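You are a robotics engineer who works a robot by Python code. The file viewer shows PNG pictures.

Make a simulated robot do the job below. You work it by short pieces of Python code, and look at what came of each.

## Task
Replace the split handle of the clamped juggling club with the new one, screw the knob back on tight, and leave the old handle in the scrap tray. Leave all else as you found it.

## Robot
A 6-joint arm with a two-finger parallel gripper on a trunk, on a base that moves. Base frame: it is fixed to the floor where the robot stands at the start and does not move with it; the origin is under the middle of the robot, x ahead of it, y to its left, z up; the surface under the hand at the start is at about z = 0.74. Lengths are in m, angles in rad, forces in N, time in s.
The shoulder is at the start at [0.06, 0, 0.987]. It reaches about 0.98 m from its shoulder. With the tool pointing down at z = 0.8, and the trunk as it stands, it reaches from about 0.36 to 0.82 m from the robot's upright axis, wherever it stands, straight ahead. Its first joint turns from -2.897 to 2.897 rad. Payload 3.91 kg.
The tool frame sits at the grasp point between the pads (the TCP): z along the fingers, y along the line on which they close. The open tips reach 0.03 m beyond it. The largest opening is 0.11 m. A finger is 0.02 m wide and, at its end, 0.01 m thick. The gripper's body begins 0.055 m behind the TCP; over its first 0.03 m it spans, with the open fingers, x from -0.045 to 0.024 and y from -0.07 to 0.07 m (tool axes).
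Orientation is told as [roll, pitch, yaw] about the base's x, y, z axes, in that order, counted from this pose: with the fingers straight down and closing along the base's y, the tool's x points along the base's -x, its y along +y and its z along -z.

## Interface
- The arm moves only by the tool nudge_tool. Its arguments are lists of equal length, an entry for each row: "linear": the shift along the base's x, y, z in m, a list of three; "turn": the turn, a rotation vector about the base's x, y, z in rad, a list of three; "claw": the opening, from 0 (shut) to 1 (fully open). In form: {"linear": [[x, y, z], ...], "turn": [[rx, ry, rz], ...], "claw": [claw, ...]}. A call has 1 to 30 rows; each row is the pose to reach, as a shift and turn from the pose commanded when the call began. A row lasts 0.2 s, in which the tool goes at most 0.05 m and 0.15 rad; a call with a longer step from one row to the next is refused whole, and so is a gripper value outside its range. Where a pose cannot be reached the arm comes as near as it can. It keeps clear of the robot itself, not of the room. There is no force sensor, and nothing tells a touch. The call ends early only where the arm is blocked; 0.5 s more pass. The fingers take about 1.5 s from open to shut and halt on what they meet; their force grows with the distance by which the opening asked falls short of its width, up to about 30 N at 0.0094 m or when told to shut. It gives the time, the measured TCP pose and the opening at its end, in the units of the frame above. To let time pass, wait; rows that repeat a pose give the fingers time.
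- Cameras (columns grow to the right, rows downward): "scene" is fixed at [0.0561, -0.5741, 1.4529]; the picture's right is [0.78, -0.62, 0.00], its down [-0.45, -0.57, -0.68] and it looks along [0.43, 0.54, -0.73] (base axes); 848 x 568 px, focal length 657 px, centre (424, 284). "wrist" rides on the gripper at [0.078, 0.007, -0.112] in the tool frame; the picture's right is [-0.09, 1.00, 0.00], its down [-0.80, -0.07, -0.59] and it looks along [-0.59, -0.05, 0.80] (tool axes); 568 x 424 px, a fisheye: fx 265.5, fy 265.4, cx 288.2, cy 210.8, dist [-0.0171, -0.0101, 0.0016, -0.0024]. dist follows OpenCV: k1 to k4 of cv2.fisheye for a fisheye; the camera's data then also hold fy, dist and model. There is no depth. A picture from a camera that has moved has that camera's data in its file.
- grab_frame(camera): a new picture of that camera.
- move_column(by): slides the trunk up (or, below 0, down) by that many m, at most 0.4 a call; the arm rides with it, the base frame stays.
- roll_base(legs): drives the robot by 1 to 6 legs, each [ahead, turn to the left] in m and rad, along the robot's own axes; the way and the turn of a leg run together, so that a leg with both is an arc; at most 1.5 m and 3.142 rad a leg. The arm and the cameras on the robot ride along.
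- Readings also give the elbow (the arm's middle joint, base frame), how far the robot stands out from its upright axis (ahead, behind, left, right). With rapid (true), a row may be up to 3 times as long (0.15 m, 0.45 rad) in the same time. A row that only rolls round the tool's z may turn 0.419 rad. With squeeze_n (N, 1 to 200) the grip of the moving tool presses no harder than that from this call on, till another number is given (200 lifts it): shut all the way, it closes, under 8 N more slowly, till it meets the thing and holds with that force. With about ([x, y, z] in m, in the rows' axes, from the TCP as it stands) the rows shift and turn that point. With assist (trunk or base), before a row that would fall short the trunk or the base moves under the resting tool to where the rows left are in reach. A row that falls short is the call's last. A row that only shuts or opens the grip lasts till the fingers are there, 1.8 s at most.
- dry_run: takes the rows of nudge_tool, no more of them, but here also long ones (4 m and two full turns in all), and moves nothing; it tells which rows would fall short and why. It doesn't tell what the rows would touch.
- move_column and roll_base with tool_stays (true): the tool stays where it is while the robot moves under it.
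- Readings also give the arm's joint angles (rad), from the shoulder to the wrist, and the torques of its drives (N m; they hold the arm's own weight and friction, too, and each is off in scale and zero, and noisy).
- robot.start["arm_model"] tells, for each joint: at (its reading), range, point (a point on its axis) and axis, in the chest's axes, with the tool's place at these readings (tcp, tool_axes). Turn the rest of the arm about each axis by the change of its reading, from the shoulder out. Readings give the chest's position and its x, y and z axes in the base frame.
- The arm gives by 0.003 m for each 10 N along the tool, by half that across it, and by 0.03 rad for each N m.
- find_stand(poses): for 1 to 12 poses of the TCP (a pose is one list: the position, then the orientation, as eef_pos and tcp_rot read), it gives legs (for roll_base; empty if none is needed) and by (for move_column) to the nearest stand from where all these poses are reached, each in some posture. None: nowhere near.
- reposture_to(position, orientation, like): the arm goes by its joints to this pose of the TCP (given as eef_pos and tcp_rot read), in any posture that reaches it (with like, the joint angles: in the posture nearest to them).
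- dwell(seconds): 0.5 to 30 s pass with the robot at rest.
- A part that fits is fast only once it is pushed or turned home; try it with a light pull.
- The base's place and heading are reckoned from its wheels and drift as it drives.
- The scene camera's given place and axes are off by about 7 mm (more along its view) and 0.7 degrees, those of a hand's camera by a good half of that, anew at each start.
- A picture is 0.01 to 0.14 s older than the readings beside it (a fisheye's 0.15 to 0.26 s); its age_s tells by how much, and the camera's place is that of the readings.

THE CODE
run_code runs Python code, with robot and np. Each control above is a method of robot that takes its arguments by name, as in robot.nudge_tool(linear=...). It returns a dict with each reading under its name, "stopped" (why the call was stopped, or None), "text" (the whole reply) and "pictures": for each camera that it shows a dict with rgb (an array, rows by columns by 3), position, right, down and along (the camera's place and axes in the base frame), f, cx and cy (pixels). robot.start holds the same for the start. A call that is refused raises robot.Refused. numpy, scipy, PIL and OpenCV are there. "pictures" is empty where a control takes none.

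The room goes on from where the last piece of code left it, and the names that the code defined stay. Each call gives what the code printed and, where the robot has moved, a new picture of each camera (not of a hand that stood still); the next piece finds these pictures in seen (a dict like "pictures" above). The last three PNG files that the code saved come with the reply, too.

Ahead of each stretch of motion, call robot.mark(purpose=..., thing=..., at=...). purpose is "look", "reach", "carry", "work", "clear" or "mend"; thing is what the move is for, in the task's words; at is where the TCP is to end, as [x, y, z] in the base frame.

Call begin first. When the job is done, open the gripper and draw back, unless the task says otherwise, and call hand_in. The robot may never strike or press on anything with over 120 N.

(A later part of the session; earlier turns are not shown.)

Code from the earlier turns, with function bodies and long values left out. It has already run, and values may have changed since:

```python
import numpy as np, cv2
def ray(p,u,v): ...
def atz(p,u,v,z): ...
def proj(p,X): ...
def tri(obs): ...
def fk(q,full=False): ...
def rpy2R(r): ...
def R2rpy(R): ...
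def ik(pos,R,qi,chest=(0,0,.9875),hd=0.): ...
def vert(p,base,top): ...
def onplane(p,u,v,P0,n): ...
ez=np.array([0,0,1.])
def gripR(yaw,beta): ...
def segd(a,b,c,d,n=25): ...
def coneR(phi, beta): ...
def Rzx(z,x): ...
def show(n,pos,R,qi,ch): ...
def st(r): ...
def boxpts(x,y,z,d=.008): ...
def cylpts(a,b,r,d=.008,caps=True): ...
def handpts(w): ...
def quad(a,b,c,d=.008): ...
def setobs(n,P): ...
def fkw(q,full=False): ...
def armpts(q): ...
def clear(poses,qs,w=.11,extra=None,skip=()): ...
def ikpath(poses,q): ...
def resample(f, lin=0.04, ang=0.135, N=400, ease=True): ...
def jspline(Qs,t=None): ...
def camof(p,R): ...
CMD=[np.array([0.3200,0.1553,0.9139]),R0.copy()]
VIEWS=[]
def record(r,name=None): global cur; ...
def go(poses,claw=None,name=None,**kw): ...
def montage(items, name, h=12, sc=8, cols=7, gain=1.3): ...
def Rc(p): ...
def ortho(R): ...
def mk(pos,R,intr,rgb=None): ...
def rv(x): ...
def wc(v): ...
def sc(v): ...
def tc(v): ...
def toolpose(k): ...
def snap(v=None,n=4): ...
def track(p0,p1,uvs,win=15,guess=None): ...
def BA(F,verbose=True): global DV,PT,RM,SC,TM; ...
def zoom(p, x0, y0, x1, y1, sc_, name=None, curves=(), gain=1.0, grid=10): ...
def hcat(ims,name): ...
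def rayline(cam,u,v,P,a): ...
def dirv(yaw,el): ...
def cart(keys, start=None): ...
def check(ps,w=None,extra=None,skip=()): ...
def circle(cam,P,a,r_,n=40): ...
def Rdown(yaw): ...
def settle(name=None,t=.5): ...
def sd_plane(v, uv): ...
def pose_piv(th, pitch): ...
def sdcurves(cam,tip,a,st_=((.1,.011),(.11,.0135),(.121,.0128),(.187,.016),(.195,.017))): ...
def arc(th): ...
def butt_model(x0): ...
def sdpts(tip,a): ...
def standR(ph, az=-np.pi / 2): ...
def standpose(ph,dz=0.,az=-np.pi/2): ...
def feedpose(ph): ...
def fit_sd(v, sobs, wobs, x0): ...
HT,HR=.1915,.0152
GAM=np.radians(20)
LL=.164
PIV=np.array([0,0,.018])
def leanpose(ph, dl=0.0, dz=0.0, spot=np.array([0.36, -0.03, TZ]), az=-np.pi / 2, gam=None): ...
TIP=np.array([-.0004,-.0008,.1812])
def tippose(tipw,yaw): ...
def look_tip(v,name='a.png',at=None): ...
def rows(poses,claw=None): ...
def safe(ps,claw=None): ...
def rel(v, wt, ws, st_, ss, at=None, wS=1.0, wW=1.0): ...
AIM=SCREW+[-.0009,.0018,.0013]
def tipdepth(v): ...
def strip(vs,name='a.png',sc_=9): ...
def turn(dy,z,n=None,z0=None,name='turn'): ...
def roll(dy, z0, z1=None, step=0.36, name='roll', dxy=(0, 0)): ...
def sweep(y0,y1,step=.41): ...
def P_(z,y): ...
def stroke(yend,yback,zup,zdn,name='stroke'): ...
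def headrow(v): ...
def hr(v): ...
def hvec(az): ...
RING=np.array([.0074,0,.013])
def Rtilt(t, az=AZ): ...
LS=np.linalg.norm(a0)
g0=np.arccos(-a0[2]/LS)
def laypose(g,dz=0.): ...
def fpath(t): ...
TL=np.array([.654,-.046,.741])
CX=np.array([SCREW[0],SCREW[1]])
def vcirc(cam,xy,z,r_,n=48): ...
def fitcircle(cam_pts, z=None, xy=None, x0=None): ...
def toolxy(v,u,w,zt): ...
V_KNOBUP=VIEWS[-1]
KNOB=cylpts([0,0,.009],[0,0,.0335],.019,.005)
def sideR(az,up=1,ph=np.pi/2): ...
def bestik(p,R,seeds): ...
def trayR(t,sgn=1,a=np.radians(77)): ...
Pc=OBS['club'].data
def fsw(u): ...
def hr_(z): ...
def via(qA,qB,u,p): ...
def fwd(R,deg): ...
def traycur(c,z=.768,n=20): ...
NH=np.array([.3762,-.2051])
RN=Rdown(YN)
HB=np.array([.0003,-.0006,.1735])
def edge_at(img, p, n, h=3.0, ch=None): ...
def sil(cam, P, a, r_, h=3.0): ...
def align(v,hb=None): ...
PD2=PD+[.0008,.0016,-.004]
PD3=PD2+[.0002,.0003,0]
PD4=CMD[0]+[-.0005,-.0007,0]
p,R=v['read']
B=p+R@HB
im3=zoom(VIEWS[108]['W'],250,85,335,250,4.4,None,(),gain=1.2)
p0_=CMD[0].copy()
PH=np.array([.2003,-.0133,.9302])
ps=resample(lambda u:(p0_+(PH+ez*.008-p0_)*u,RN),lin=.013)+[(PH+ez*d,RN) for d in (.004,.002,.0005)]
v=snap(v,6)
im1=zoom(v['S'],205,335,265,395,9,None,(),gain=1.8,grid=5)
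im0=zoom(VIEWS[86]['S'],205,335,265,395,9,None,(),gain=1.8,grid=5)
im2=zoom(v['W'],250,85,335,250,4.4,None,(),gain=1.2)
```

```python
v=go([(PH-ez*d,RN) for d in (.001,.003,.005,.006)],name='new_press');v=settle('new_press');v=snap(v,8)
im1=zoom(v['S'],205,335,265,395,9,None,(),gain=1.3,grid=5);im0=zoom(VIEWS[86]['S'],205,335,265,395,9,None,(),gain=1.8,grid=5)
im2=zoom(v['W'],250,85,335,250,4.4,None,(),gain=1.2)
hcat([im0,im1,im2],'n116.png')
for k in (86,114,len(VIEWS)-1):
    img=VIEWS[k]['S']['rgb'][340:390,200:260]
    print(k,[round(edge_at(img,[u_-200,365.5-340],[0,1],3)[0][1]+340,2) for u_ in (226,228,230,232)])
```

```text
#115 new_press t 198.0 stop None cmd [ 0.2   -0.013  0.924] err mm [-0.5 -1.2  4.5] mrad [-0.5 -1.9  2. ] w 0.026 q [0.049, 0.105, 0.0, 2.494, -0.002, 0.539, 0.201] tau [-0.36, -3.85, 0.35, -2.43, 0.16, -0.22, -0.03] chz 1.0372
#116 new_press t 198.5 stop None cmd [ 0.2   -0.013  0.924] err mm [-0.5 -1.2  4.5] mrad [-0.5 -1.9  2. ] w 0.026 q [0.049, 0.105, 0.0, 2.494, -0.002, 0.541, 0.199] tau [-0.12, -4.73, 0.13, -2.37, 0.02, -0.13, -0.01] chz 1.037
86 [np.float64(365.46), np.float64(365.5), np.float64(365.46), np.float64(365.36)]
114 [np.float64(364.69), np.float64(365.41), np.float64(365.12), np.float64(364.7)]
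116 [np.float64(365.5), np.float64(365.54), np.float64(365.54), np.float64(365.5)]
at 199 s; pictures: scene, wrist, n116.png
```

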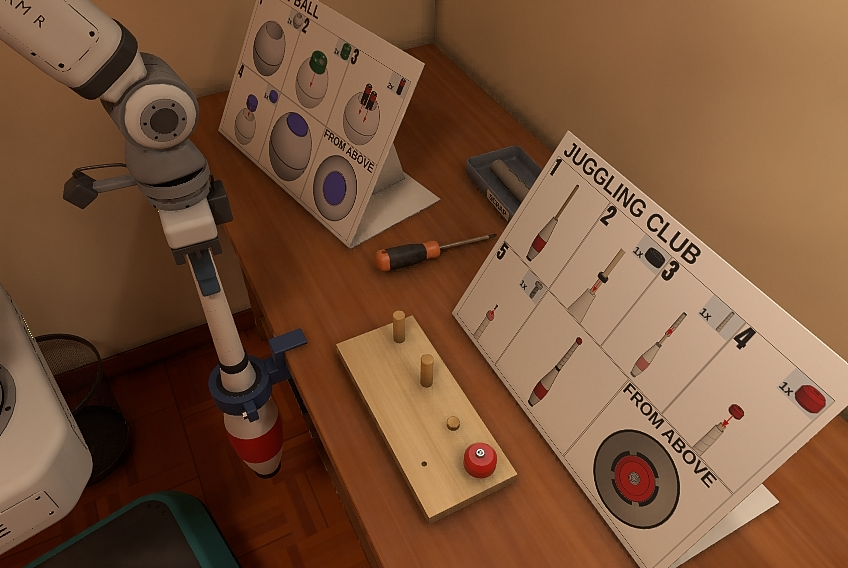

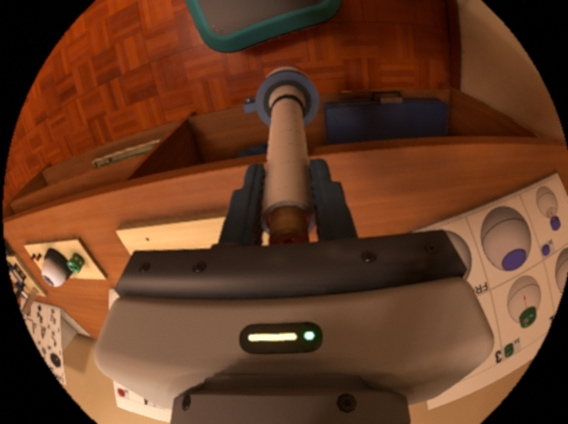

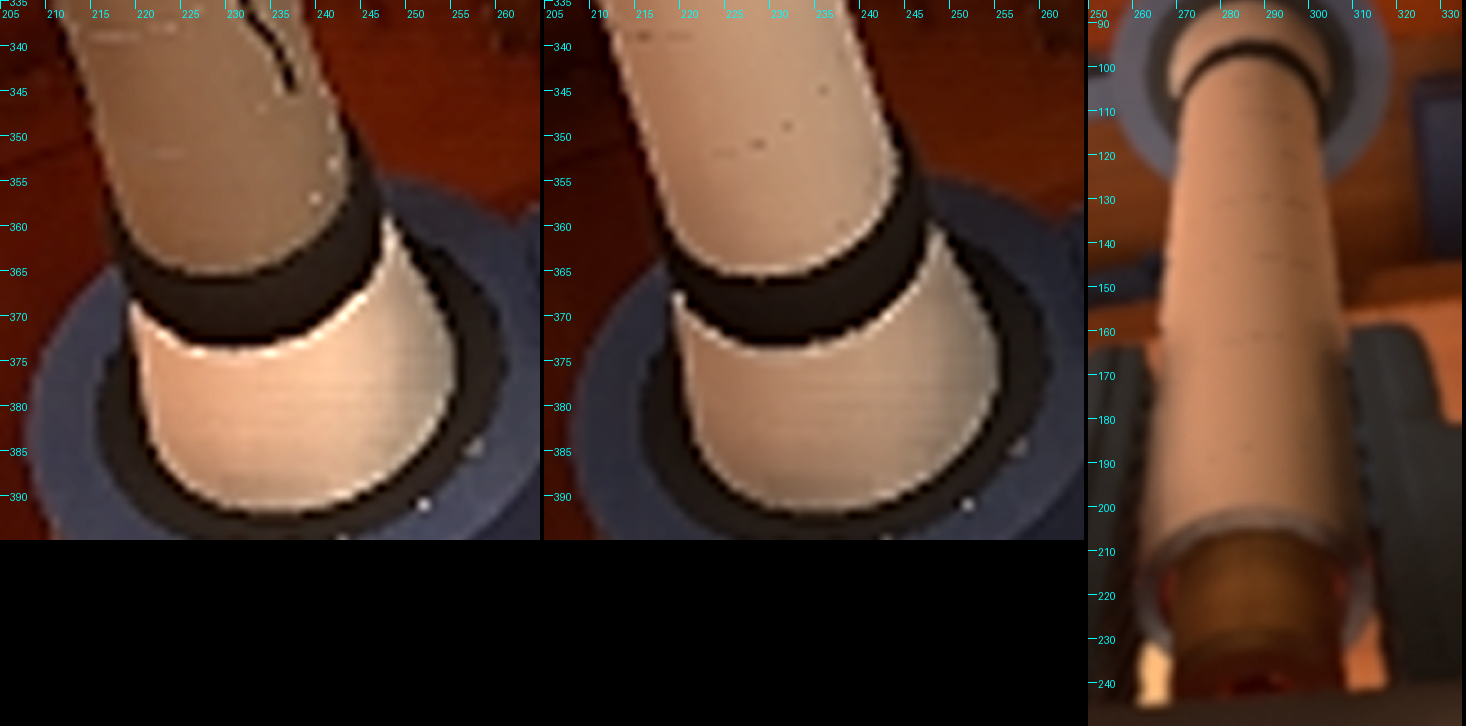

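```python
v=VIEWS[-1];KB=np.array([.3516,-.3335])
def knobcur(c,xy,z0):return [vcirc(c,xy,z0+.0247,.0142,30),vcirc(c,xy,z0+.012,.019,40),vcirc(c,xy,z0+.0277,.0048,16)]
im1=zoom(v['S'],455,435,505,485,11,None,knobcur(SC,KB,.7562),gain=1.5,grid=5)
im2=zoom(VIEWS[0]['S'],170,218,220,268,11,None,knobcur(SC,CX,.9465),gain=1.5,grid=5)
c=wc(VIEWS[104]);im3=zoom(VIEWS[104]['W'],150,115,200,165,11,None,knobcur(c,KB,.7562),gain=1.1,grid=5)
hcat([im1,im2,im3],'k116.png')
print(V_KNOBUP['cmd'],V_KNOBUP['read'][0])
```

```text
(array([ 0.2  , -0.013,  1.02 ]), array([[ 0.589, -0.808,  0.   ],
       [-0.808, -0.589,  0.   ],
       [ 0.   ,  0.   , -1.   ]])) [ 0.2   -0.014  1.02 ]
at 199 s; pictures: k116.png
```

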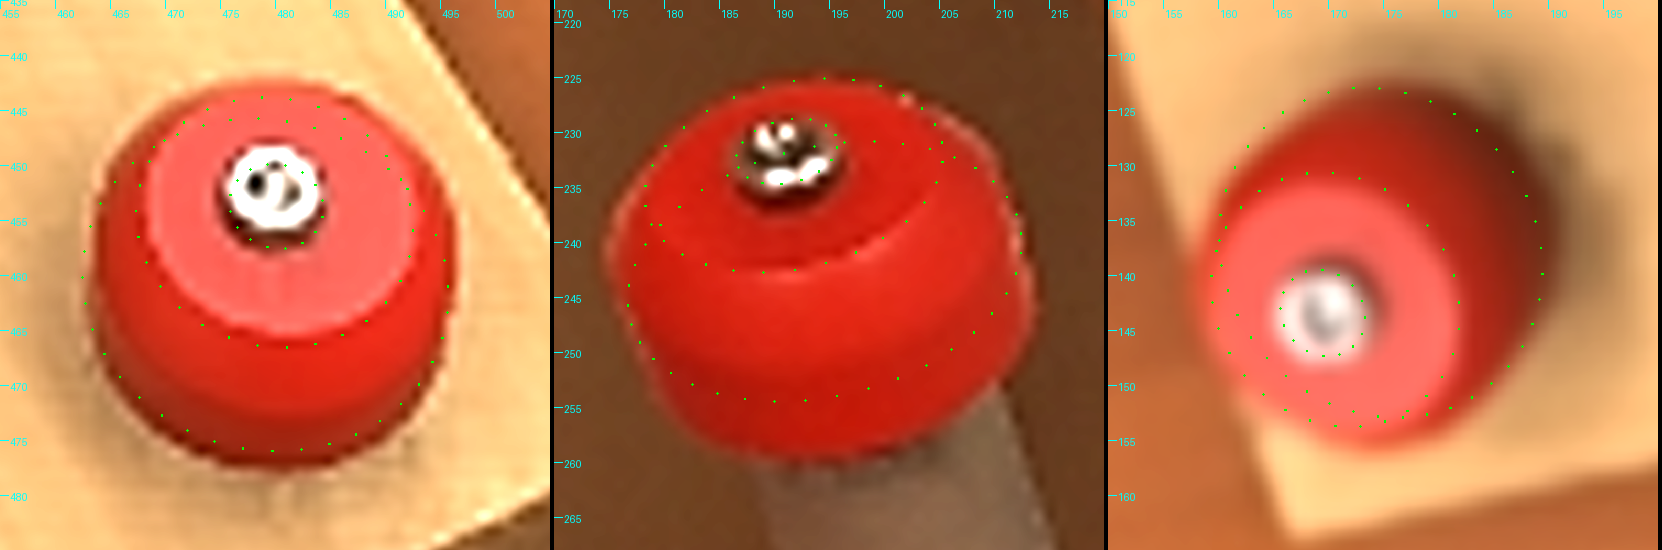

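```python
setobs('club',np.vstack([Pc[Pc[:,2]<.757],cylpts([*CX,.757],[*CX,.9465],.0145,.005),cylpts([*CX,.9465],[*CX,.961],.0085,.004)]))
setobs('new',cylpts([*NH,.756],[*NH,.806],.008,.005))
upH=PH+ez*.075
robot.mark(purpose='clear',thing='new handle',at=[float(x) for x in upH])
ps=[(PH-ez*.002,RN),(PH-ez*.002,RN),(PH+ez*.015,RN),(PH+ez*.045,RN),(upH,RN)]
v=go(ps,claw=[0.,.42,.5,.53,.55],name='new_left',squeeze_n=200)
YK2=-.25;RK=Rdown(YK2);PK=np.array([.3525,-.3327,.7902])
keys=[(np.array([.225,-.075,1.012]),RK),(np.array([.31,-.25,.92]),RK),(PK+[-.002,.004,.05],RK),(PK+ez*.02,RK),(PK,RK)]
ps=resample(cart(keys),lin=.034)
check(ps,.06);safe(ps)
robot.mark(purpose='reach',thing='knob',at=[float(x) for x in PK])
v=go(ps,name='knob_pre');v=settle('knob_pre');v=snap(v,6)
hcat([zoom(v['W'],230,130,350,230,6,gain=1.1),zoom(VIEWS[86]['W'],230,130,350,230,6,gain=1.1)],'k119.png')
```

```text
#117 new_left t 200.4 stop None cmd [ 0.2   -0.013  1.005] err mm [-1.7 -2.8 -2.5] mrad [-1.  -3.9  2. ] w 0.0612 q [0.054, -0.073, 0.0, 2.412, 0.0, 0.799, 0.195] tau [0.04, -5.16, 0.09, -6.37, 0.07, -0.03, 0.04] chz 1.0373
rows 15 ikerr 0.0 qmin [ 0.09 -0.06  0.    1.7  -0.    0.61 -0.38] qmax [ 0.63  0.84  0.    2.38 -0.    0.83  0.16] maxstep [0.09 0.08 0.   0.07 0.   0.05 0.09]
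{('hand', 'club'): (0.021, 0), ('hand', 'new'): (0.069, 10), ('hand', 'knob'): (0.01, 13), ('hand', 'board'): (0.004, 14), ('hand', 'table'): (0.021, 14), ('hand', 'cardA'): (0.081, 14)}
every row is in reach
#118 knob_pre t 203.9 stop None cmd [ 0.352 -0.333  0.79 ] err mm [-0.3  0.1 -3. ] mrad [-0.5 -1.9  2. ] w 0.0612 q [0.634, 0.836, 0.0, 1.702, 0.002, 0.604, -0.387] tau [0.17, -17.27, 0.79, -5.12, 0.08, 0.04, -0.04] chz 1.0373
#119 knob_pre t 204.4 stop None cmd [ 0.352 -0.333  0.79 ] err mm [-0.2 -0.2 -2.9] mrad [-1.  -3.9  2. ] w 0.0612 q [0.634, 0.836, 0.0, 1.7, 0.002, 0.602, -0.387] tau [-0.29, -17.82, 0.18, -4.87, 0.11, 0.02, 0.02] chz 1.0373
at 204 s; pictures: scene, wrist, k119.png
```

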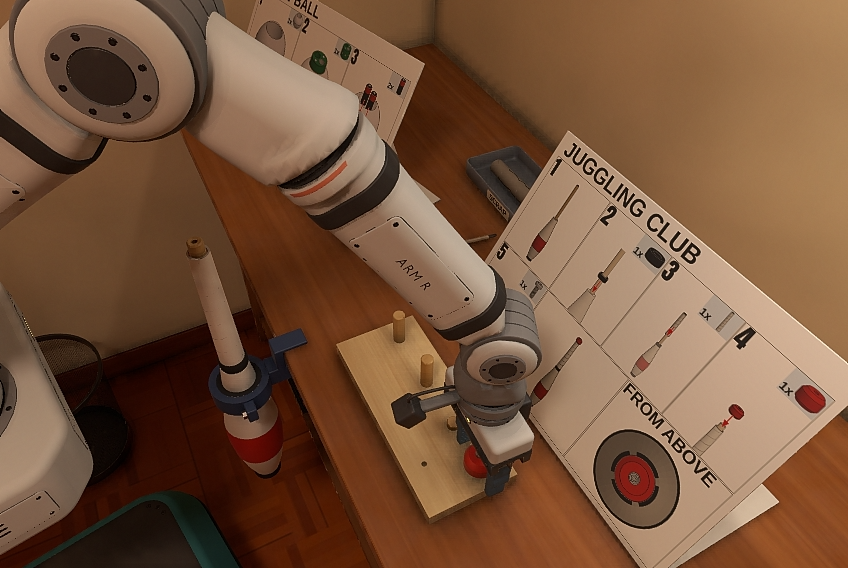

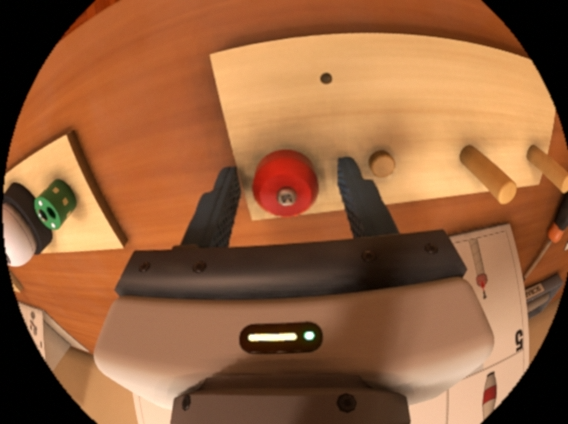

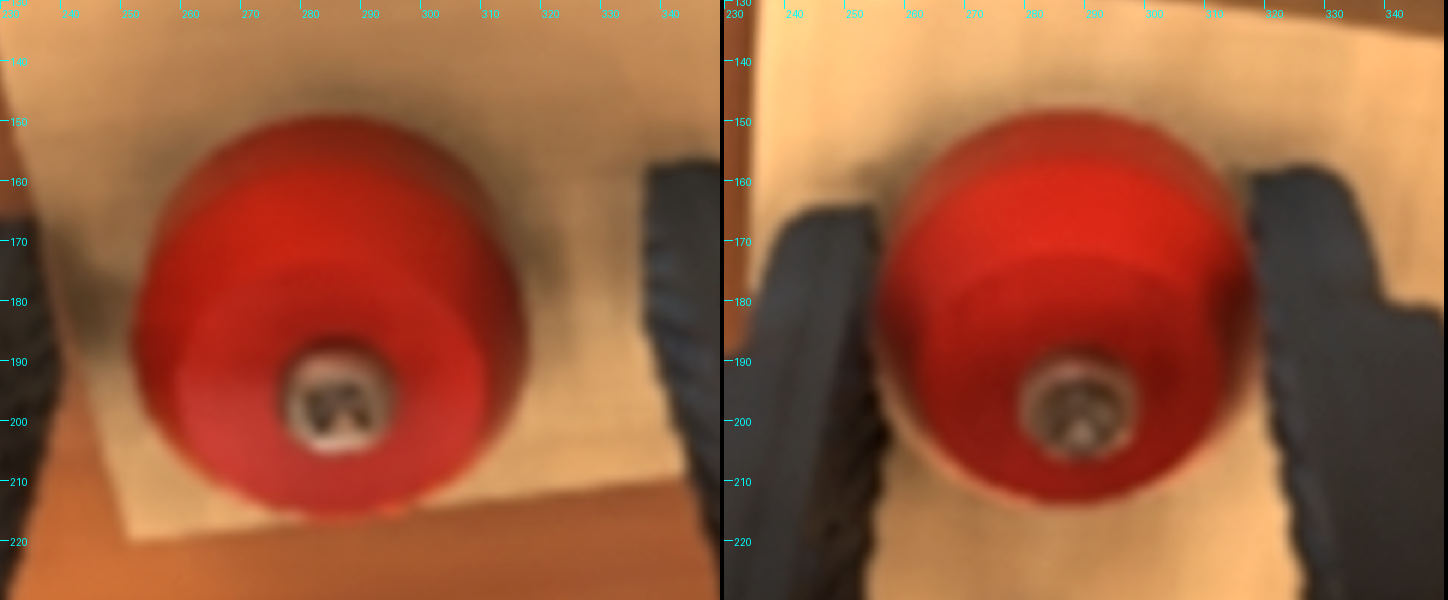

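```python
PK2=PK+RK@np.array([0,-.001,-.002])
v=go([(PK2,RK),(PK2,RK),(PK2,RK)],claw=[.46,.40,0.],name='knob_grip',squeeze_n=20);v=settle('knob_grip');v=snap(v,6)
hcat([zoom(v['W'],230,130,350,230,6,gain=1.1),zoom(VIEWS[86]['W'],230,130,350,230,6,gain=1.1)],'k121.png')
```

```text
#120 knob_grip t 205.9 stop None cmd [ 0.352 -0.334  0.792] err mm [-0.7 -0.4 -2.3] mrad [-0.5 -1.9  2. ] w 0.0373 q [0.635, 0.833, 0.0, 1.7, 0.002, 0.607, -0.389] tau [-0.7, -17.06, 0.01, -4.66, 0.12, 0.06, 0.09] chz 1.0373
#121 knob_grip t 206.4 stop None cmd [ 0.352 -0.334  0.792] err mm [-0.7 -0.4 -2.3] mrad [-0.5 -1.9  2. ] w 0.0377 q [0.635, 0.833, 0.0, 1.698, 0.002, 0.607, -0.389] tau [-0.35, -16.82, 0.3, -5.1, 0.1, 0.02, 0.04] chz 1.0373
at 206 s; pictures: scene, wrist, k121.png
```

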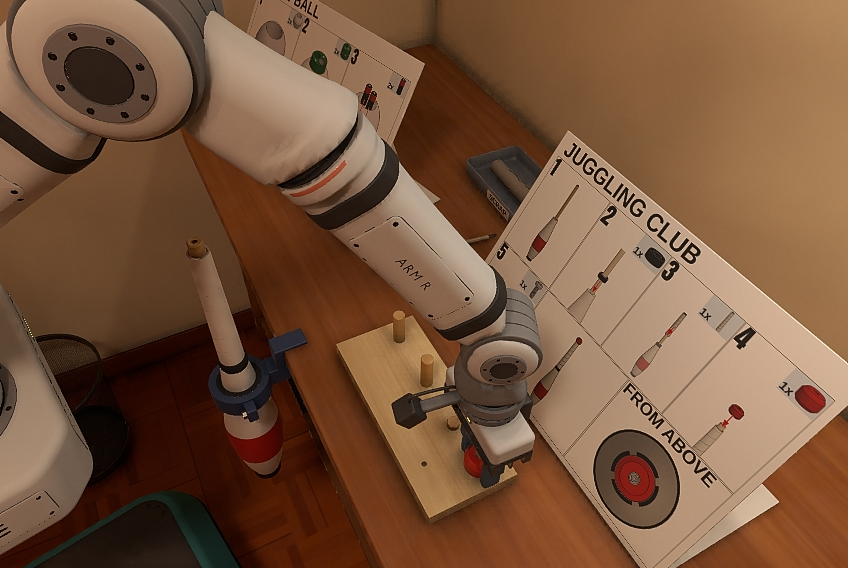

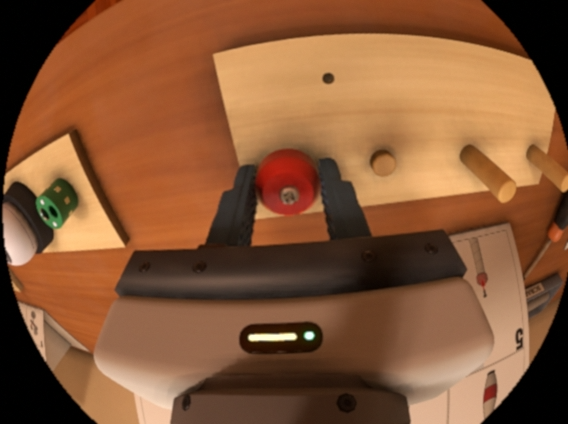

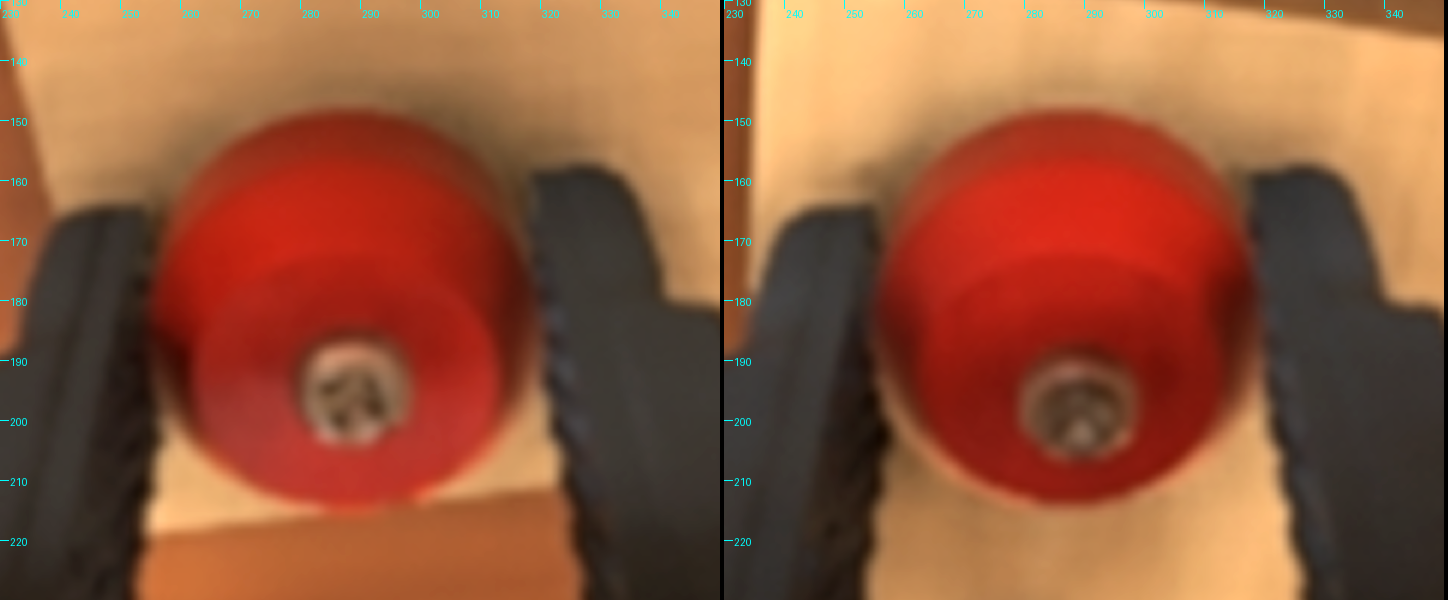

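```python
PKD=np.array([.2003,-.0133,1.003])
ps1=[(PK2+ez*d,RK) for d in (.003,.012,.03)]
keys=[(PK2+[-.012,.025,.095],RK),(np.array([.275,-.175,.985]),RK),(np.array([.215,-.05,1.022]),RK),(PKD+[.001,-.002,.01],RK),(PKD,RK)]
ps=ps1+resample(cart(keys,ps1[-1]),lin=.03)
check(ps,.037,KNOB,skip=('knob','board'));safe(ps)
robot.mark(purpose='carry',thing='knob',at=[.2,-.0133,.98])
v=go(ps,name='knob_over');v=settle('knob_over');v=snap(v,10)
p,R=v['read'];B=p+R@[0,0,.0335];print(B)
c=wc(v)
im1=zoom(v['S'],160,195,225,275,9,None,[vcirc(SC,B[:2],B[2]+.012,.019,40),vcirc(SC,CX,.9595,.0085,30)],gain=1.6,grid=5)
im2=zoom(v['W'],245,85,330,230,5,None,[vcirc(c,CX,.9595,.0085,30),vcirc(c,CX,.9465,.0128,30),vcirc(c,CX,.7567,.016,30)],gain=1.2)
im3=zoom(V_KNOBUP['W'],245,85,330,230,5,None,(),gain=1.2)
hcat([im1,im2,im3],'k123.png')
```

```text
rows 19 ikerr 0.0 qmin [ 0.05 -0.08  0.    1.7  -0.    0.62 -0.38] qmax [ 0.63  0.83  0.    2.41 -0.    0.86  0.2 ] maxstep [0.08 0.07 0.   0.06 0.   0.04 0.08]
{('hand', 'new'): (0.083, 0), ('hand', 'cardA'): (0.076, 0), ('hand', 'table'): (0.023, 0), ('hand', 'club'): (0.009, 18)}
every row is in reach
#122 knob_over t 210.6 stop None cmd [ 0.2   -0.013  1.003] err mm [-1.4 -0.5 -0.9] mrad [0. 0. 4.] w 0.0377 q [0.047, -0.07, 0.0, 2.409, -0.002, 0.801, 0.201] tau [0.58, -5.82, -0.27, -6.86, 0.11, 0.12, -0.03] chz 1.0373
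#123 knob_over t 211.1 stop None cmd [ 0.2   -0.013  1.003] err mm [-1.3 -0.9 -0.4] mrad [-0.5 -1.9  2. ] w 0.0377 q [0.049, -0.07, 0.0, 2.409, 0.0, 0.801, 0.199] tau [-0.53, -5.23, 0.62, -6.67, 0.05, 0.05, 0.04] chz 1.0373
[ 0.199 -0.014  0.969]
at 211 s; pictures: scene, wrist, k123.png
```

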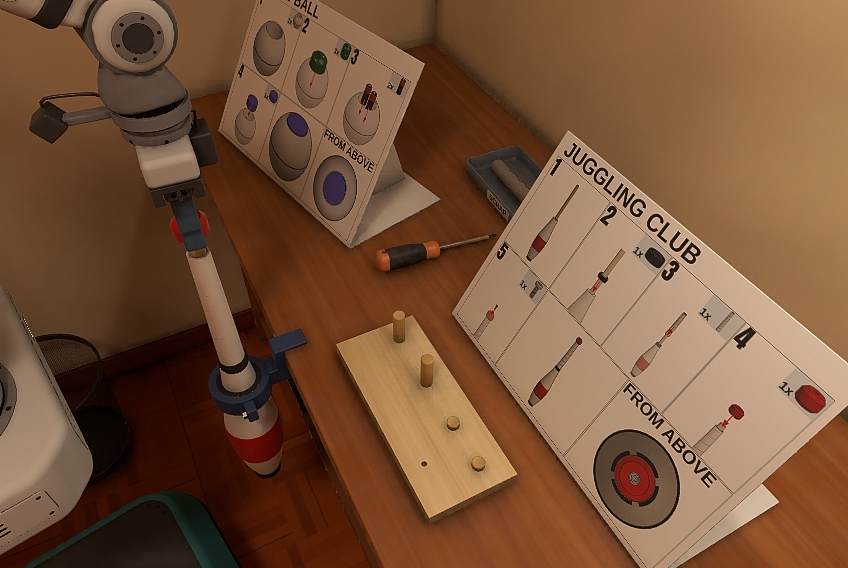

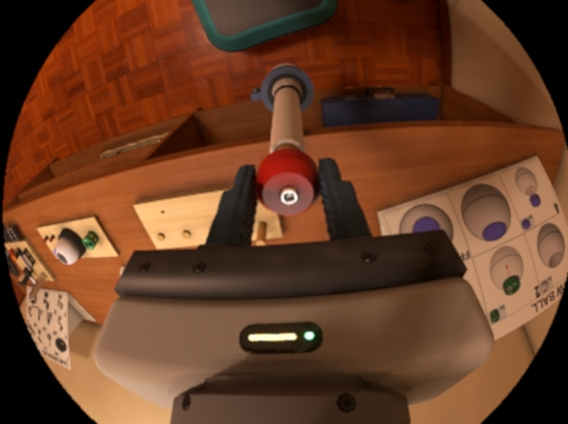

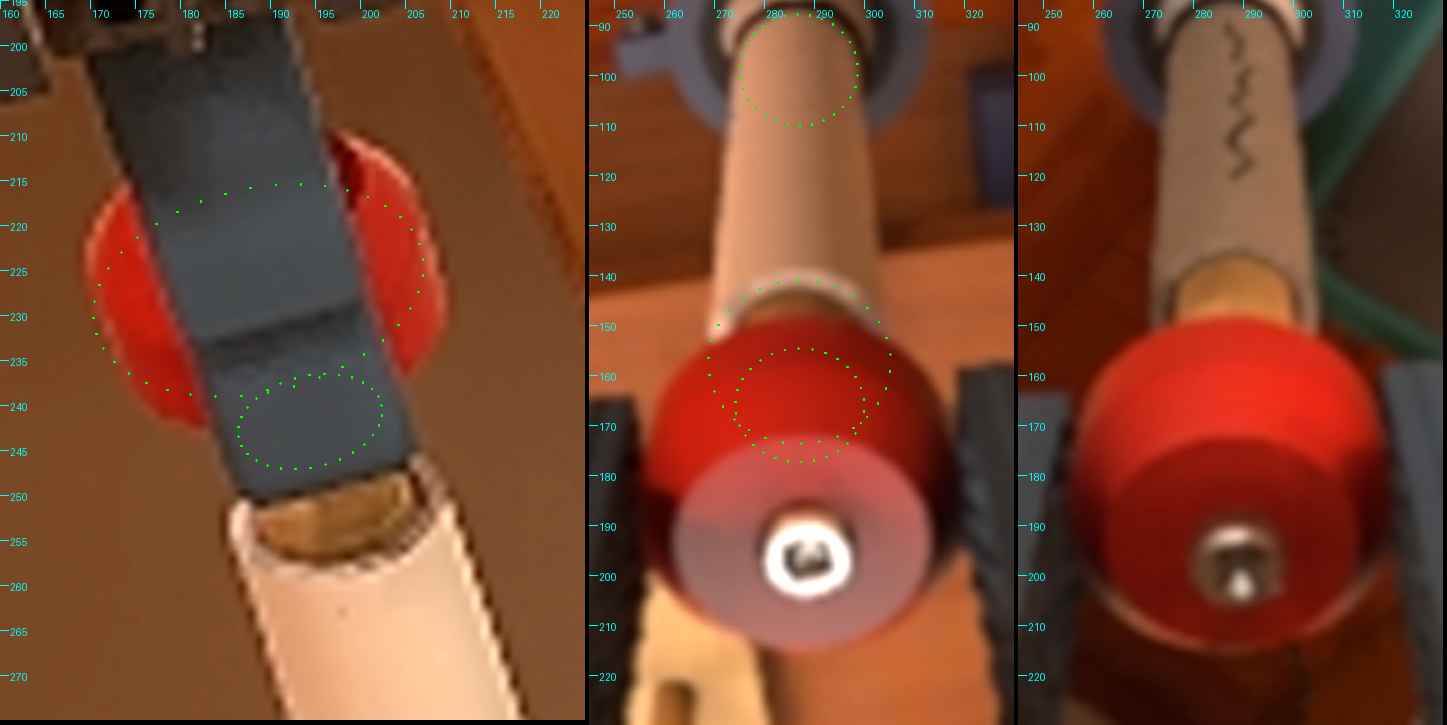

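```python
def kalign(v):
    p,R=v['read'];B=p+R@[0,0,.0335];cS=dict(SC,rgb=v['S']['rgb']);cW=wc(v)
    f_=lambda t:(round(float(t[0])*1000,2),round(float(t[1])*1000,1))
    print('S knob',[f_(sil(cS,np.r_[CX,B[2]+z],ez,.0197)) for z in (.008,.011,.014,.017)])
    print('S handle',[f_(sil(cS,np.r_[CX,z],ez,hr_(z))) for z in (.935,.92,.9,.87,.83,.79)])
    print('W knob',[f_(sil(cW,np.r_[CX,B[2]+z],ez,.0195)) for z in (.004,.007,.010,.013)], 'tool axis',(p+R@[0,0,.02]-np.r_[CX,0])@sil(cW,np.r_[CX,.9],ez,.013)[2]*1000)
    print('W handle',[f_(sil(cW,np.r_[CX,z],ez,hr_(z))) for z in (.94,.93,.92,.9,.87,.83,.79)],sil(cW,np.r_[CX,.9],ez,.013)[2])
kalign(VIEWS[-1])
cS=dict(SC,rgb=VIEWS[0]['S']['rgb']);print([np.array(sil(cS,np.r_[CX,.9465+z],ez,.0197)[:2])*1000 for z in (.008,.011,.014,.017)])
v=VIEWS[-1];img=v['W']['rgb']
for row in (152,156,160,165):
    l=edge_at(img,[287-np.sqrt(max(30**2-(178-row)**2,1)),row],[1,0],5)[0][0];r_=edge_at(img,[287+np.sqrt(max(30**2-(178-row)**2,1)),row],[1,0],5)[0][0];print(row,l,r_,(l+r_)/2)
print([proj(tc(v),[0,0,z]) for z in (.02,.03,.056,.08,.12,.2)])
```

```text
S knob [(0.62, 18.6), (0.87, 18.9), (0.28, 19.0), (0.43, 19.0)]
S handle [(-0.11, 13.2), (-0.21, 13.4), (-0.27, 13.7), (-0.06, 14.3), (-0.31, 15.1), (-0.39, 16.0)]
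W knob [(-0.06, 19.0), (-0.15, 18.9), (-0.33, 18.5), (-0.29, 18.7)] tool axis -0.06597645039021707
W handle [(0.03, 14.0), (0.39, 13.0), (0.25, 13.2), (0.38, 14.0), (0.37, 14.4), (0.49, 15.1), (0.81, 15.7)] [-0.33  -0.944  0.   ]
[array([-0.405, 18.895]), array([ 0.164, 18.991]), array([-0.26 , 18.815]), array([-0.323, 18.859])]
152 268.66851680101394 303.7634283590942 286.2159725800541
156 266.4998858331248 309.2800978983837 287.88999186575427
160 262.38494131871636 312.6231117015151 287.50402651011575
165 259.14233497497094 318.3379396976525 288.7401373363117
[array([287.341, 183.046]), array([287.309, 174.782]), array([287.241, 156.96 ]), array([287.193, 144.084]), array([287.134, 127.823]), array([287.062, 106.844])]
at 211 s; pictures: none, as the robot has not moved
```

```python
PK3=PKD+[-.0008,-.0002,0]
v=go([(PK3-ez*d,RK) for d in (.002,.005,.0075,.0095,.0115,.0135)],name='knob_enter');v=settle('knob_enter');v=snap(v,8)
p,R=v['read'];B=p+R@[0,0,.0335];print(B)
try:kalign(v)
except Exception as e:print(e)
im1=zoom(v['S'],160,195,225,275,9,None,(),gain=1.6,grid=5)
im2=zoom(v['W'],245,85,330,230,5,None,(),gain=1.2);im3=zoom(VIEWS[123]['W'],245,85,330,230,5,None,(),gain=1.2)
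hcat([im1,im2,im3],'k125.png')
```

```text
#124 knob_enter t 212.7 stop None cmd [ 0.2   -0.013  0.989] err mm [-1.1  0.9 -0.9] mrad [-0.5 -1.9  2. ] w 0.0377 q [0.051, -0.044, 0.0, 2.431, 0.0, 0.752, 0.199] tau [-0.72, -5.42, -0.28, -6.08, 0.11, -0.02, 0.04] chz 1.0373
#125 knob_enter t 213.2 stop None cmd [ 0.2   -0.013  0.989] err mm [-1.1  1.  -0.7] mrad [-0.5 -1.9  2. ] w 0.0377 q [0.051, -0.044, 0.0, 2.431, 0.0, 0.752, 0.199] tau [-0.71, -6.26, 0.13, -6.3, 0.14, 0.07, -0.01] chz 1.0373
[ 0.198 -0.013  0.955]
S knob [(-0.24, 18.9), (-0.27, 19.1), (-0.16, 18.8), (-0.16, 19.0)]
S handle [(0.98, 12.1), (-0.21, 13.4), (-0.27, 13.7), (-0.08, 14.3), (-0.31, 15.1), (-0.39, 16.0)]
W knob [(-1.31, 19.1), (-1.38, 19.0), (0.05, 20.3), (0.02, 20.4)] tool axis -1.438316474568255
W handle [(-0.99, 13.3), (1.49, 12.8), (-0.63, 12.9), (-1.35, 13.7), (-1.51, 14.3), (-1.29, 15.3), (-1.31, 15.9)] [-0.346 -0.938  0.   ]
at 213 s; pictures: scene, wrist, k125.png
```

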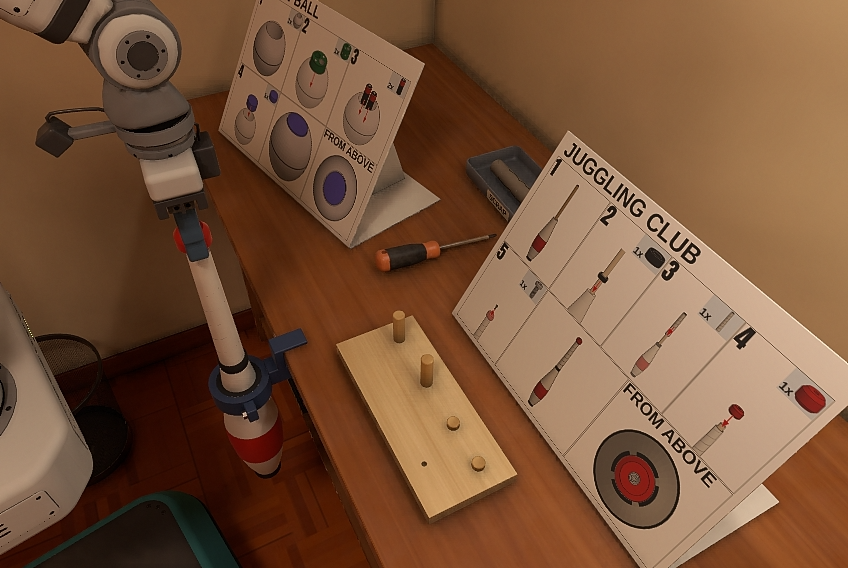

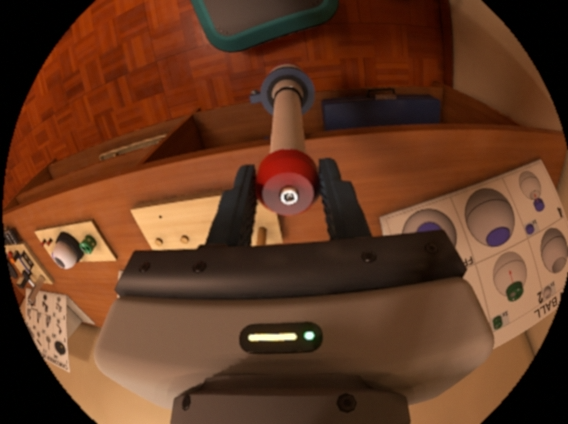

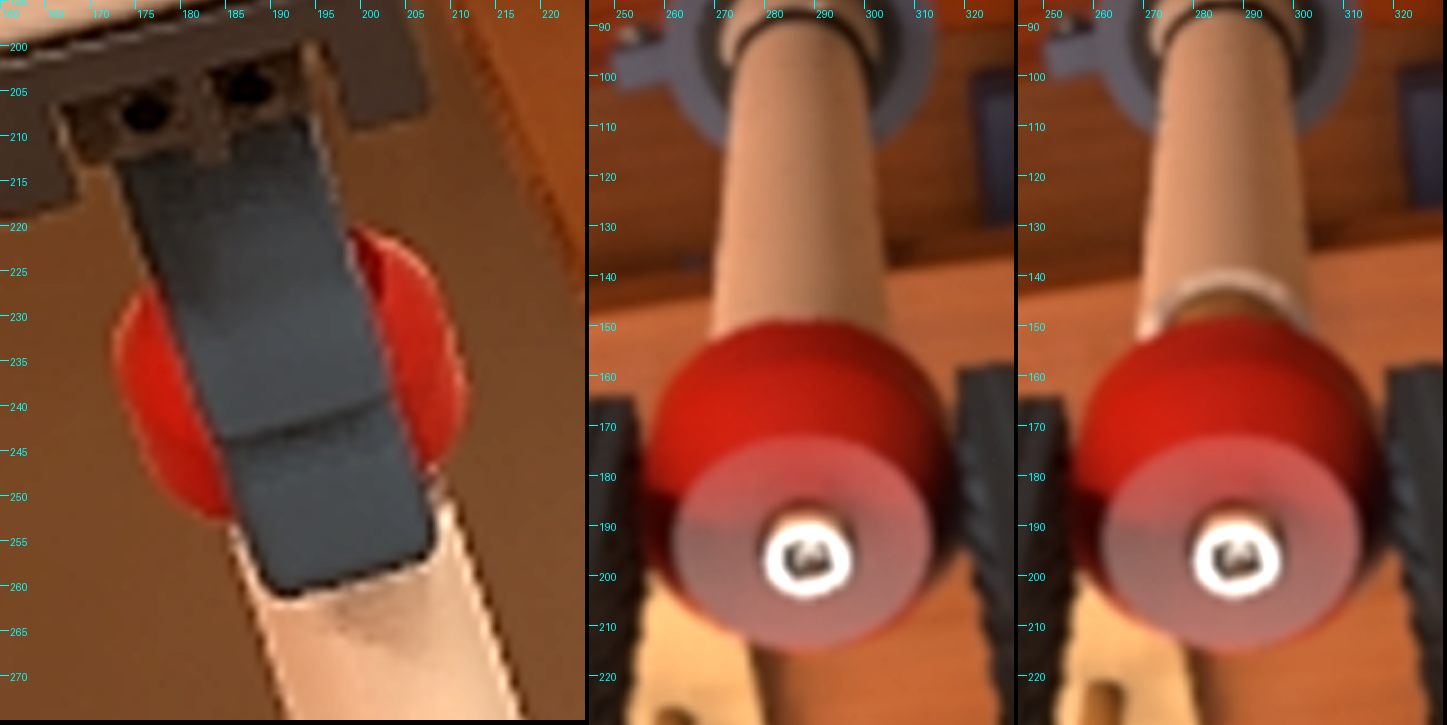

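```python
robot.mark(purpose='work',thing='knob',at=[float(PK3[0]),float(PK3[1]),.979])
p0_=CMD[0].copy()
v=go([(p0_-ez*d,RK) for d in (.002,.004,.0055,.007,.0085,.010,.0115,.0125)],name='knob_seat');v=settle('knob_seat');v=snap(v,8)
im1=zoom(v['S'],160,195,225,275,8,None,(),gain=1.6,grid=5);im0=zoom(VIEWS[0]['S'],160,195,225,275,8,None,(),gain=1.6,grid=5)
im2=zoom(v['W'],245,130,330,230,6,None,(),gain=1.2)
hcat([im0,im1,im2],'k127.png')
print([(i,x['name']) for i,x in enumerate(VIEWS)][20:85])
```

```text
#126 knob_seat t 214.9 stop None cmd [ 0.2   -0.013  0.977] err mm [0.5 0.2 1.3] mrad [-1.  -3.9  2. ] w 0.0377 q [0.049, -0.021, 0.0, 2.443, 0.0, 0.717, 0.199] tau [-0.28, -3.98, -0.18, -4.74, 0.02, -0.05, 0.09] chz 1.0363
#127 knob_seat t 215.4 stop None cmd [ 0.2   -0.013  0.977] err mm [0.5 0.2 1.3] mrad [-1.  -3.9  2. ] w 0.0377 q [0.049, -0.021, 0.0, 2.442, 0.0, 0.717, 0.199] tau [-0.76, -5.03, 0.24, -4.77, 0.12, -0.03, -0.05] chz 1.0361
[(20, None), (21, 'laid'), (22, 'slid'), (23, 'grip ball'), (24, None), (25, 'arc28'), (26, None), (27, 'lowered'), (28, 'firm'), (29, None), (30, 'lift flats'), (31, None), (32, 'upright'), (33, None), (34, 'tip down'), (35, 'half'), (36, None), (37, 'swivelled'), (38, None), (39, 'swivel rest'), (40, 'lift'), (41, None), (42, 'over screw'), (43, None), (44, 'seat'), (45, None), (46, 'press'), (47, 'turn'), (48, 'turn'), (49, 'turn'), (50, 'turn'), (51, 'turn'), (52, 'turn'), (53, 'turn'), (54, 'roll'), (55, 'roll'), (56, 'stroke'), (57, 'stroke'), (58, 'stroke'), (59, 'stroke'), (60, 'stroke'), (61, 'stroke'), (62, 'lift tip'), (63, None), (64, 'stroke'), (65, 'stroke'), (66, 'tip at table'), (67, 'lay half'), (68, None), (69, 'laid'), (70, 'release'), (71, None), (72, 'clear sd'), (73, 'over knob'), (74, None), (75, 'at knob'),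 (76, None), (77, 'grip knob'), (78, 'pull knob'), (79, None), (80, 'pull knob 2'), (81, 'knob up'), (82, None), (83, 'over peg'), (84, None)]
at 215 s; pictures: scene, wrist, k127.png
```

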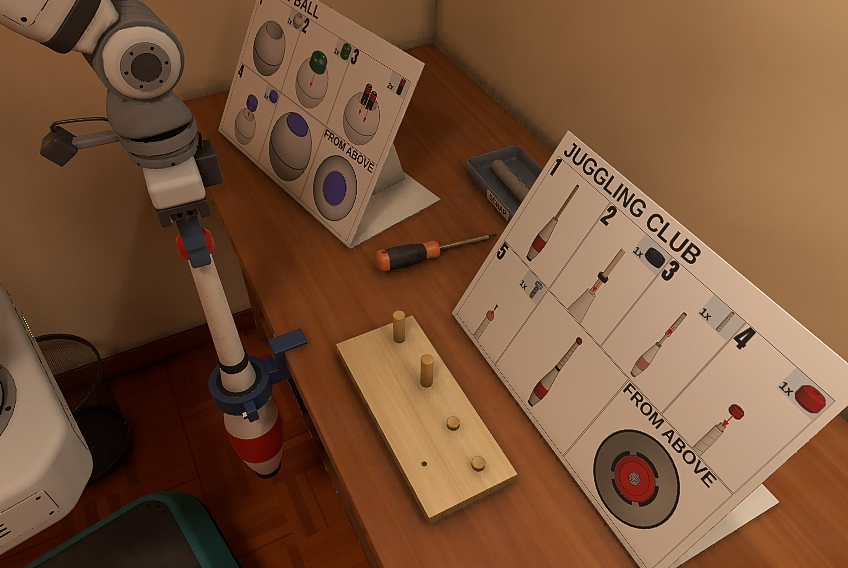

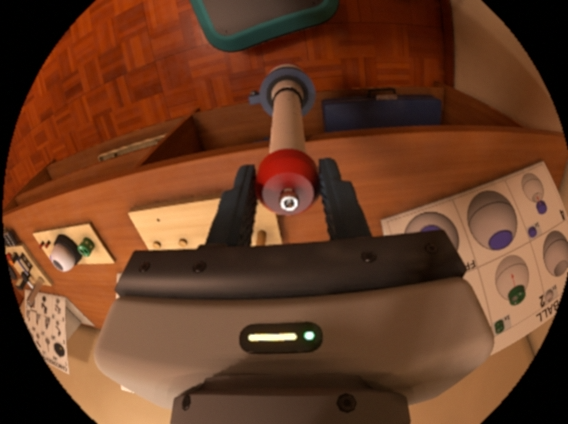

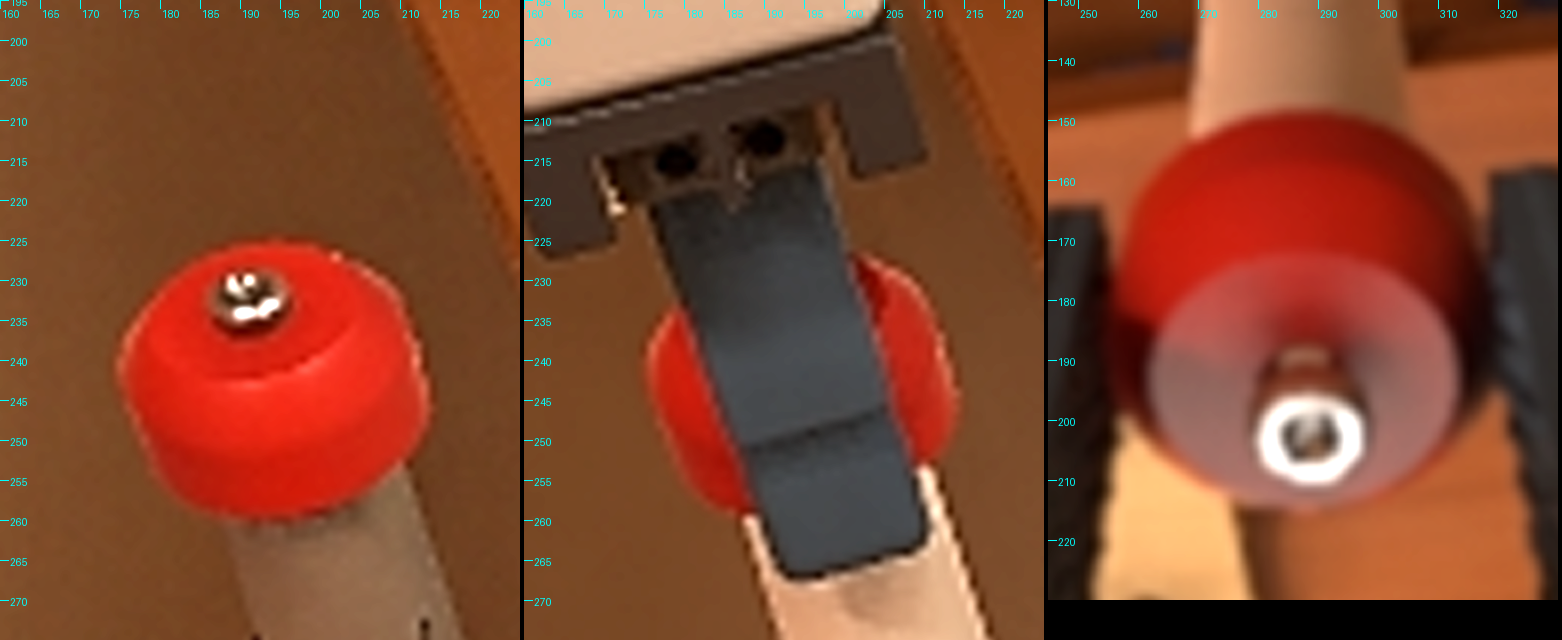

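```python
ims=[zoom(VIEWS[k]['W'],258,165,318,225,6,None,(),gain=1.2,grid=5) for k in (76,77,125,127)]
hcat(ims,'k127b.png')
for k in (76,77,127):print(k,VIEWS[k]['read'][0])
print([proj(tc(VIEWS[127]),[0,0,z]) for z in (.0088,.0058,.0015,0,-.001)])
```

```text
76 [ 0.201 -0.014  0.979]
77 [ 0.198 -0.014  0.979]
127 [ 0.2   -0.013  0.978]
[array([287.383, 193.462]), array([287.395, 196.486]), array([287.414, 201.009]), array([287.42 , 202.642]), array([287.425, 203.746])]
at 215 s; pictures: k127b.png
```

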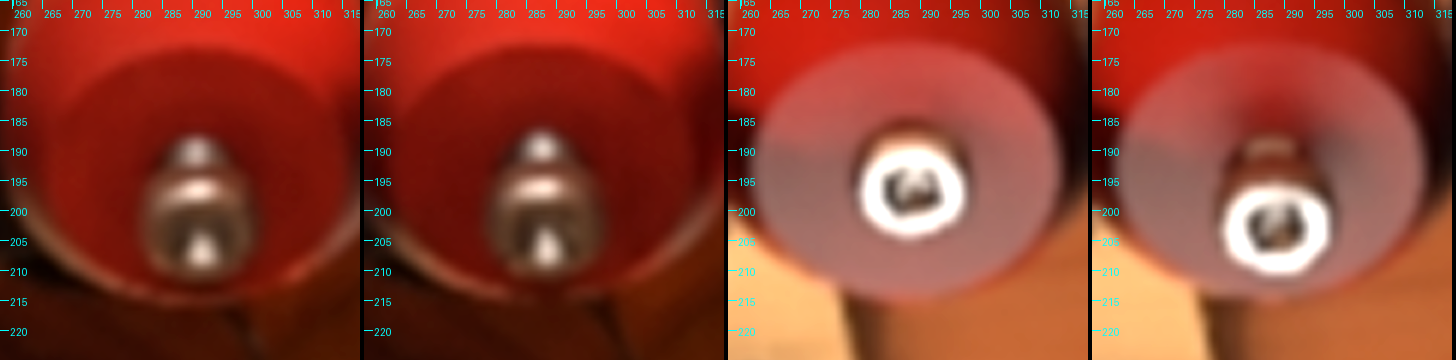

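```python
np.set_printoptions(precision=4,suppress=True,linewidth=200)
for i in list(range(1,47))+list(range(66,73)):
    x=VIEWS[i]
    if x['name']:print(i,x['name'],x['cmd'][0],'z',x['cmd'][1][:,2].round(3),'x',x['cmd'][1][:,0].round(3),'w',x['w'],'dz',round((x['read'][0][2]-x['cmd'][0][2])*1000,1))
print(LL,PIV,GAM,TIP,AIM,TL,RING,LS,g0,HT,HR)
```

```text
1 swing1 [0.4125 0.0534 0.9356] z [ 0.389 -0.515 -0.764] x [-0.64  -0.748  0.179] w 0.0878 dz -0.5
2 swing2 [0.4732 0.0112 0.9288] z [ 0.702 -0.51  -0.497] x [-0.051 -0.732  0.679] w 0.0658 dz -0.3
3 pre [0.46  0.006 0.841] z [ 0.818 -0.183 -0.545] x [ 0.532 -0.119  0.839] w 0.0547 dz -0.5
4 pre settled [0.46  0.006 0.841] z [ 0.818 -0.183 -0.545] x [ 0.532 -0.119  0.839] w 0.0547 dz -0.8
5 at sd [ 0.481  -0.0002  0.766 ] z [ 0.877 -0.195 -0.438] x [ 0.428 -0.095  0.899] w 0.0547 dz 0.0
6 grip sd [ 0.481  -0.0002  0.766 ] z [ 0.877 -0.195 -0.438] x [ 0.428 -0.095  0.899] w 0.0326 dz -0.4
7 lift sd [ 0.478  -0.0002  0.841 ] z [ 0.819 -0.182 -0.545] x [ 0.532 -0.118  0.839] w 0.0 dz 1.5
8 after drop [ 0.478  -0.0002  0.841 ] z [ 0.819 -0.182 -0.545] x [ 0.532 -0.118  0.839] w 0.0 dz 1.2
9 above butt [ 0.4159 -0.0646  0.8175] z [ 0. -0. -1.] x [-0.998  0.07  -0.   ] w 0.0462 dz 0.6
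10 above butt settled [ 0.4159 -0.0646  0.8175] z [ 0. -0. -1.] x [-0.998  0.07  -0.   ] w 0.0462 dz 0.8
11 grip butt [ 0.4154 -0.0611  0.7725] z [ 0.  0. -1.] x [-0.995 -0.105  0.   ] w 0.0239 dz 0.1
13 squeeze 8 [ 0.4154 -0.0611  0.7725] z [ 0.  0. -1.] x [-0.995 -0.105  0.   ] w 0.0246 dz 0.1
15 arc15 [ 0.4216 -0.0604  0.8103] z [ 0.  0. -1.] x [-0.995 -0.105  0.   ] w 0.0247 dz -0.5
17 arc40 [ 0.4572 -0.0567  0.8848] z [ 0.  0. -1.] x [-0.995 -0.105  0.   ] w 0.0247 dz -0.7
19 squeeze 2 [ 0.4572 -0.0567  0.8848] z [ 0.  0. -1.] x [-0.995 -0.105  0.   ] w 0.0247 dz -1.1
21 laid [0.4595 0.     0.7725] z [ 0.  0. -1.] x [-1.  0.  0.] w 0.0247 dz -0.3
22 slid [0.481  0.     0.7725] z [ 0.  0. -1.] x [-1.  0.  0.] w 0.0467 dz -0.9
23 grip ball [0.481  0.     0.7725] z [ 0.  0. -1.] x [-1.  0.  0.] w 0.0334 dz 0.4
25 arc28 [0.5008 0.     0.8422] z [ 0.  0. -1.] x [-1.  0.  0.] w 0.0315 dz -0.3
27 lowered [0.486  0.     0.7725] z [ 0.  0. -1.] x [-1.  0.  0.] w 0.032 dz -0.5
28 firm [0.486  0.     0.7725] z [ 0.  0. -1.] x [-1.  0.  0.] w 0.0318 dz -0.5
30 lift flats [0.48   0.     0.8075] z [ 0.  0. -1.] x [-1.  0.  0.] w 0.0314 dz 0.3
32 upright [0.36   0.037  0.9197] z [ 0.    -1.    -0.013] x [ 0.    -0.013  1.   ] w 0.0314 dz 1.1
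34 tip down [0.36   0.037  0.9087] z [ 0.    -1.    -0.013] x [ 0.    -0.013  1.   ] w 0.0314 dz 1.3
35 half [0.36   0.032  0.9157] z [ 0.    -0.707 -0.707] x [ 0.    -0.707  0.707] w 0.0318 dz -0.3
37 swivelled [0.36   0.0327 0.9105] z [ 0.    -0.407 -0.914] x [ 0.    -0.914  0.407] w 0.0319 dz 2.3
39 swivel rest [0.36   0.0317 0.9116] z [ 0.    -0.316 -0.949] x [ 0.    -0.949  0.316] w 0.0318 dz 2.5
40 lift [0.36   0.0317 0.9316] z [ 0.    -0.316 -0.949] x [ 0.    -0.949  0.316] w 0.0312 dz 1.3
42 over screw [ 0.2005 -0.0152  1.1654] z [ 0.  0. -1.] x [0.949 0.316 0.   ] w 0.0312 dz -0.3
44 seat [ 0.1996 -0.0134  1.1547] z [ 0.  0. -1.] x [0.949 0.316 0.   ] w 0.0312 dz 0.7
46 press [ 0.1996 -0.0134  1.1517] z [ 0.  0. -1.] x [0.949 0.316 0.   ] w 0.0312 dz 3.7
66 tip at table [ 0.5916 -0.0293  0.9123] z [ 0.346 -0.093 -0.934] x [ 0.902 -0.242  0.358] w 0.0312 dz 0.2
67 lay half [ 0.5257 -0.0116  0.8698] z [ 0.077 -0.021 -0.997] x [ 0.963 -0.258  0.079] w 0.0317 dz -0.0
69 laid [0.4776 0.0013 0.772 ] z [ 0. -0. -1.] x [ 0.966 -0.259  0.   ] w 0.0316 dz 0.6
70 release [0.4776 0.0013 0.772 ] z [ 0. -0. -1.] x [ 0.966 -0.259  0.   ] w 0.0419 dz 0.6
72 clear sd [0.4702 0.002  0.8445] z [ 0. -0. -1.] x [ 0.966 -0.259  0.   ] w 0.0548 dz 1.0
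0.164 [0.    0.    0.018] 0.3490658503988659 [-0.0004 -0.0008  0.1812] [ 0.1989 -0.0128  0.9755] [ 0.654 -0.046  0.741] [0.0074 0.     0.013 ] 0.1683826594397416 0.3202130127002732 0.1915 0.0152
at 215 s; pictures: none, as the robot has not moved
```

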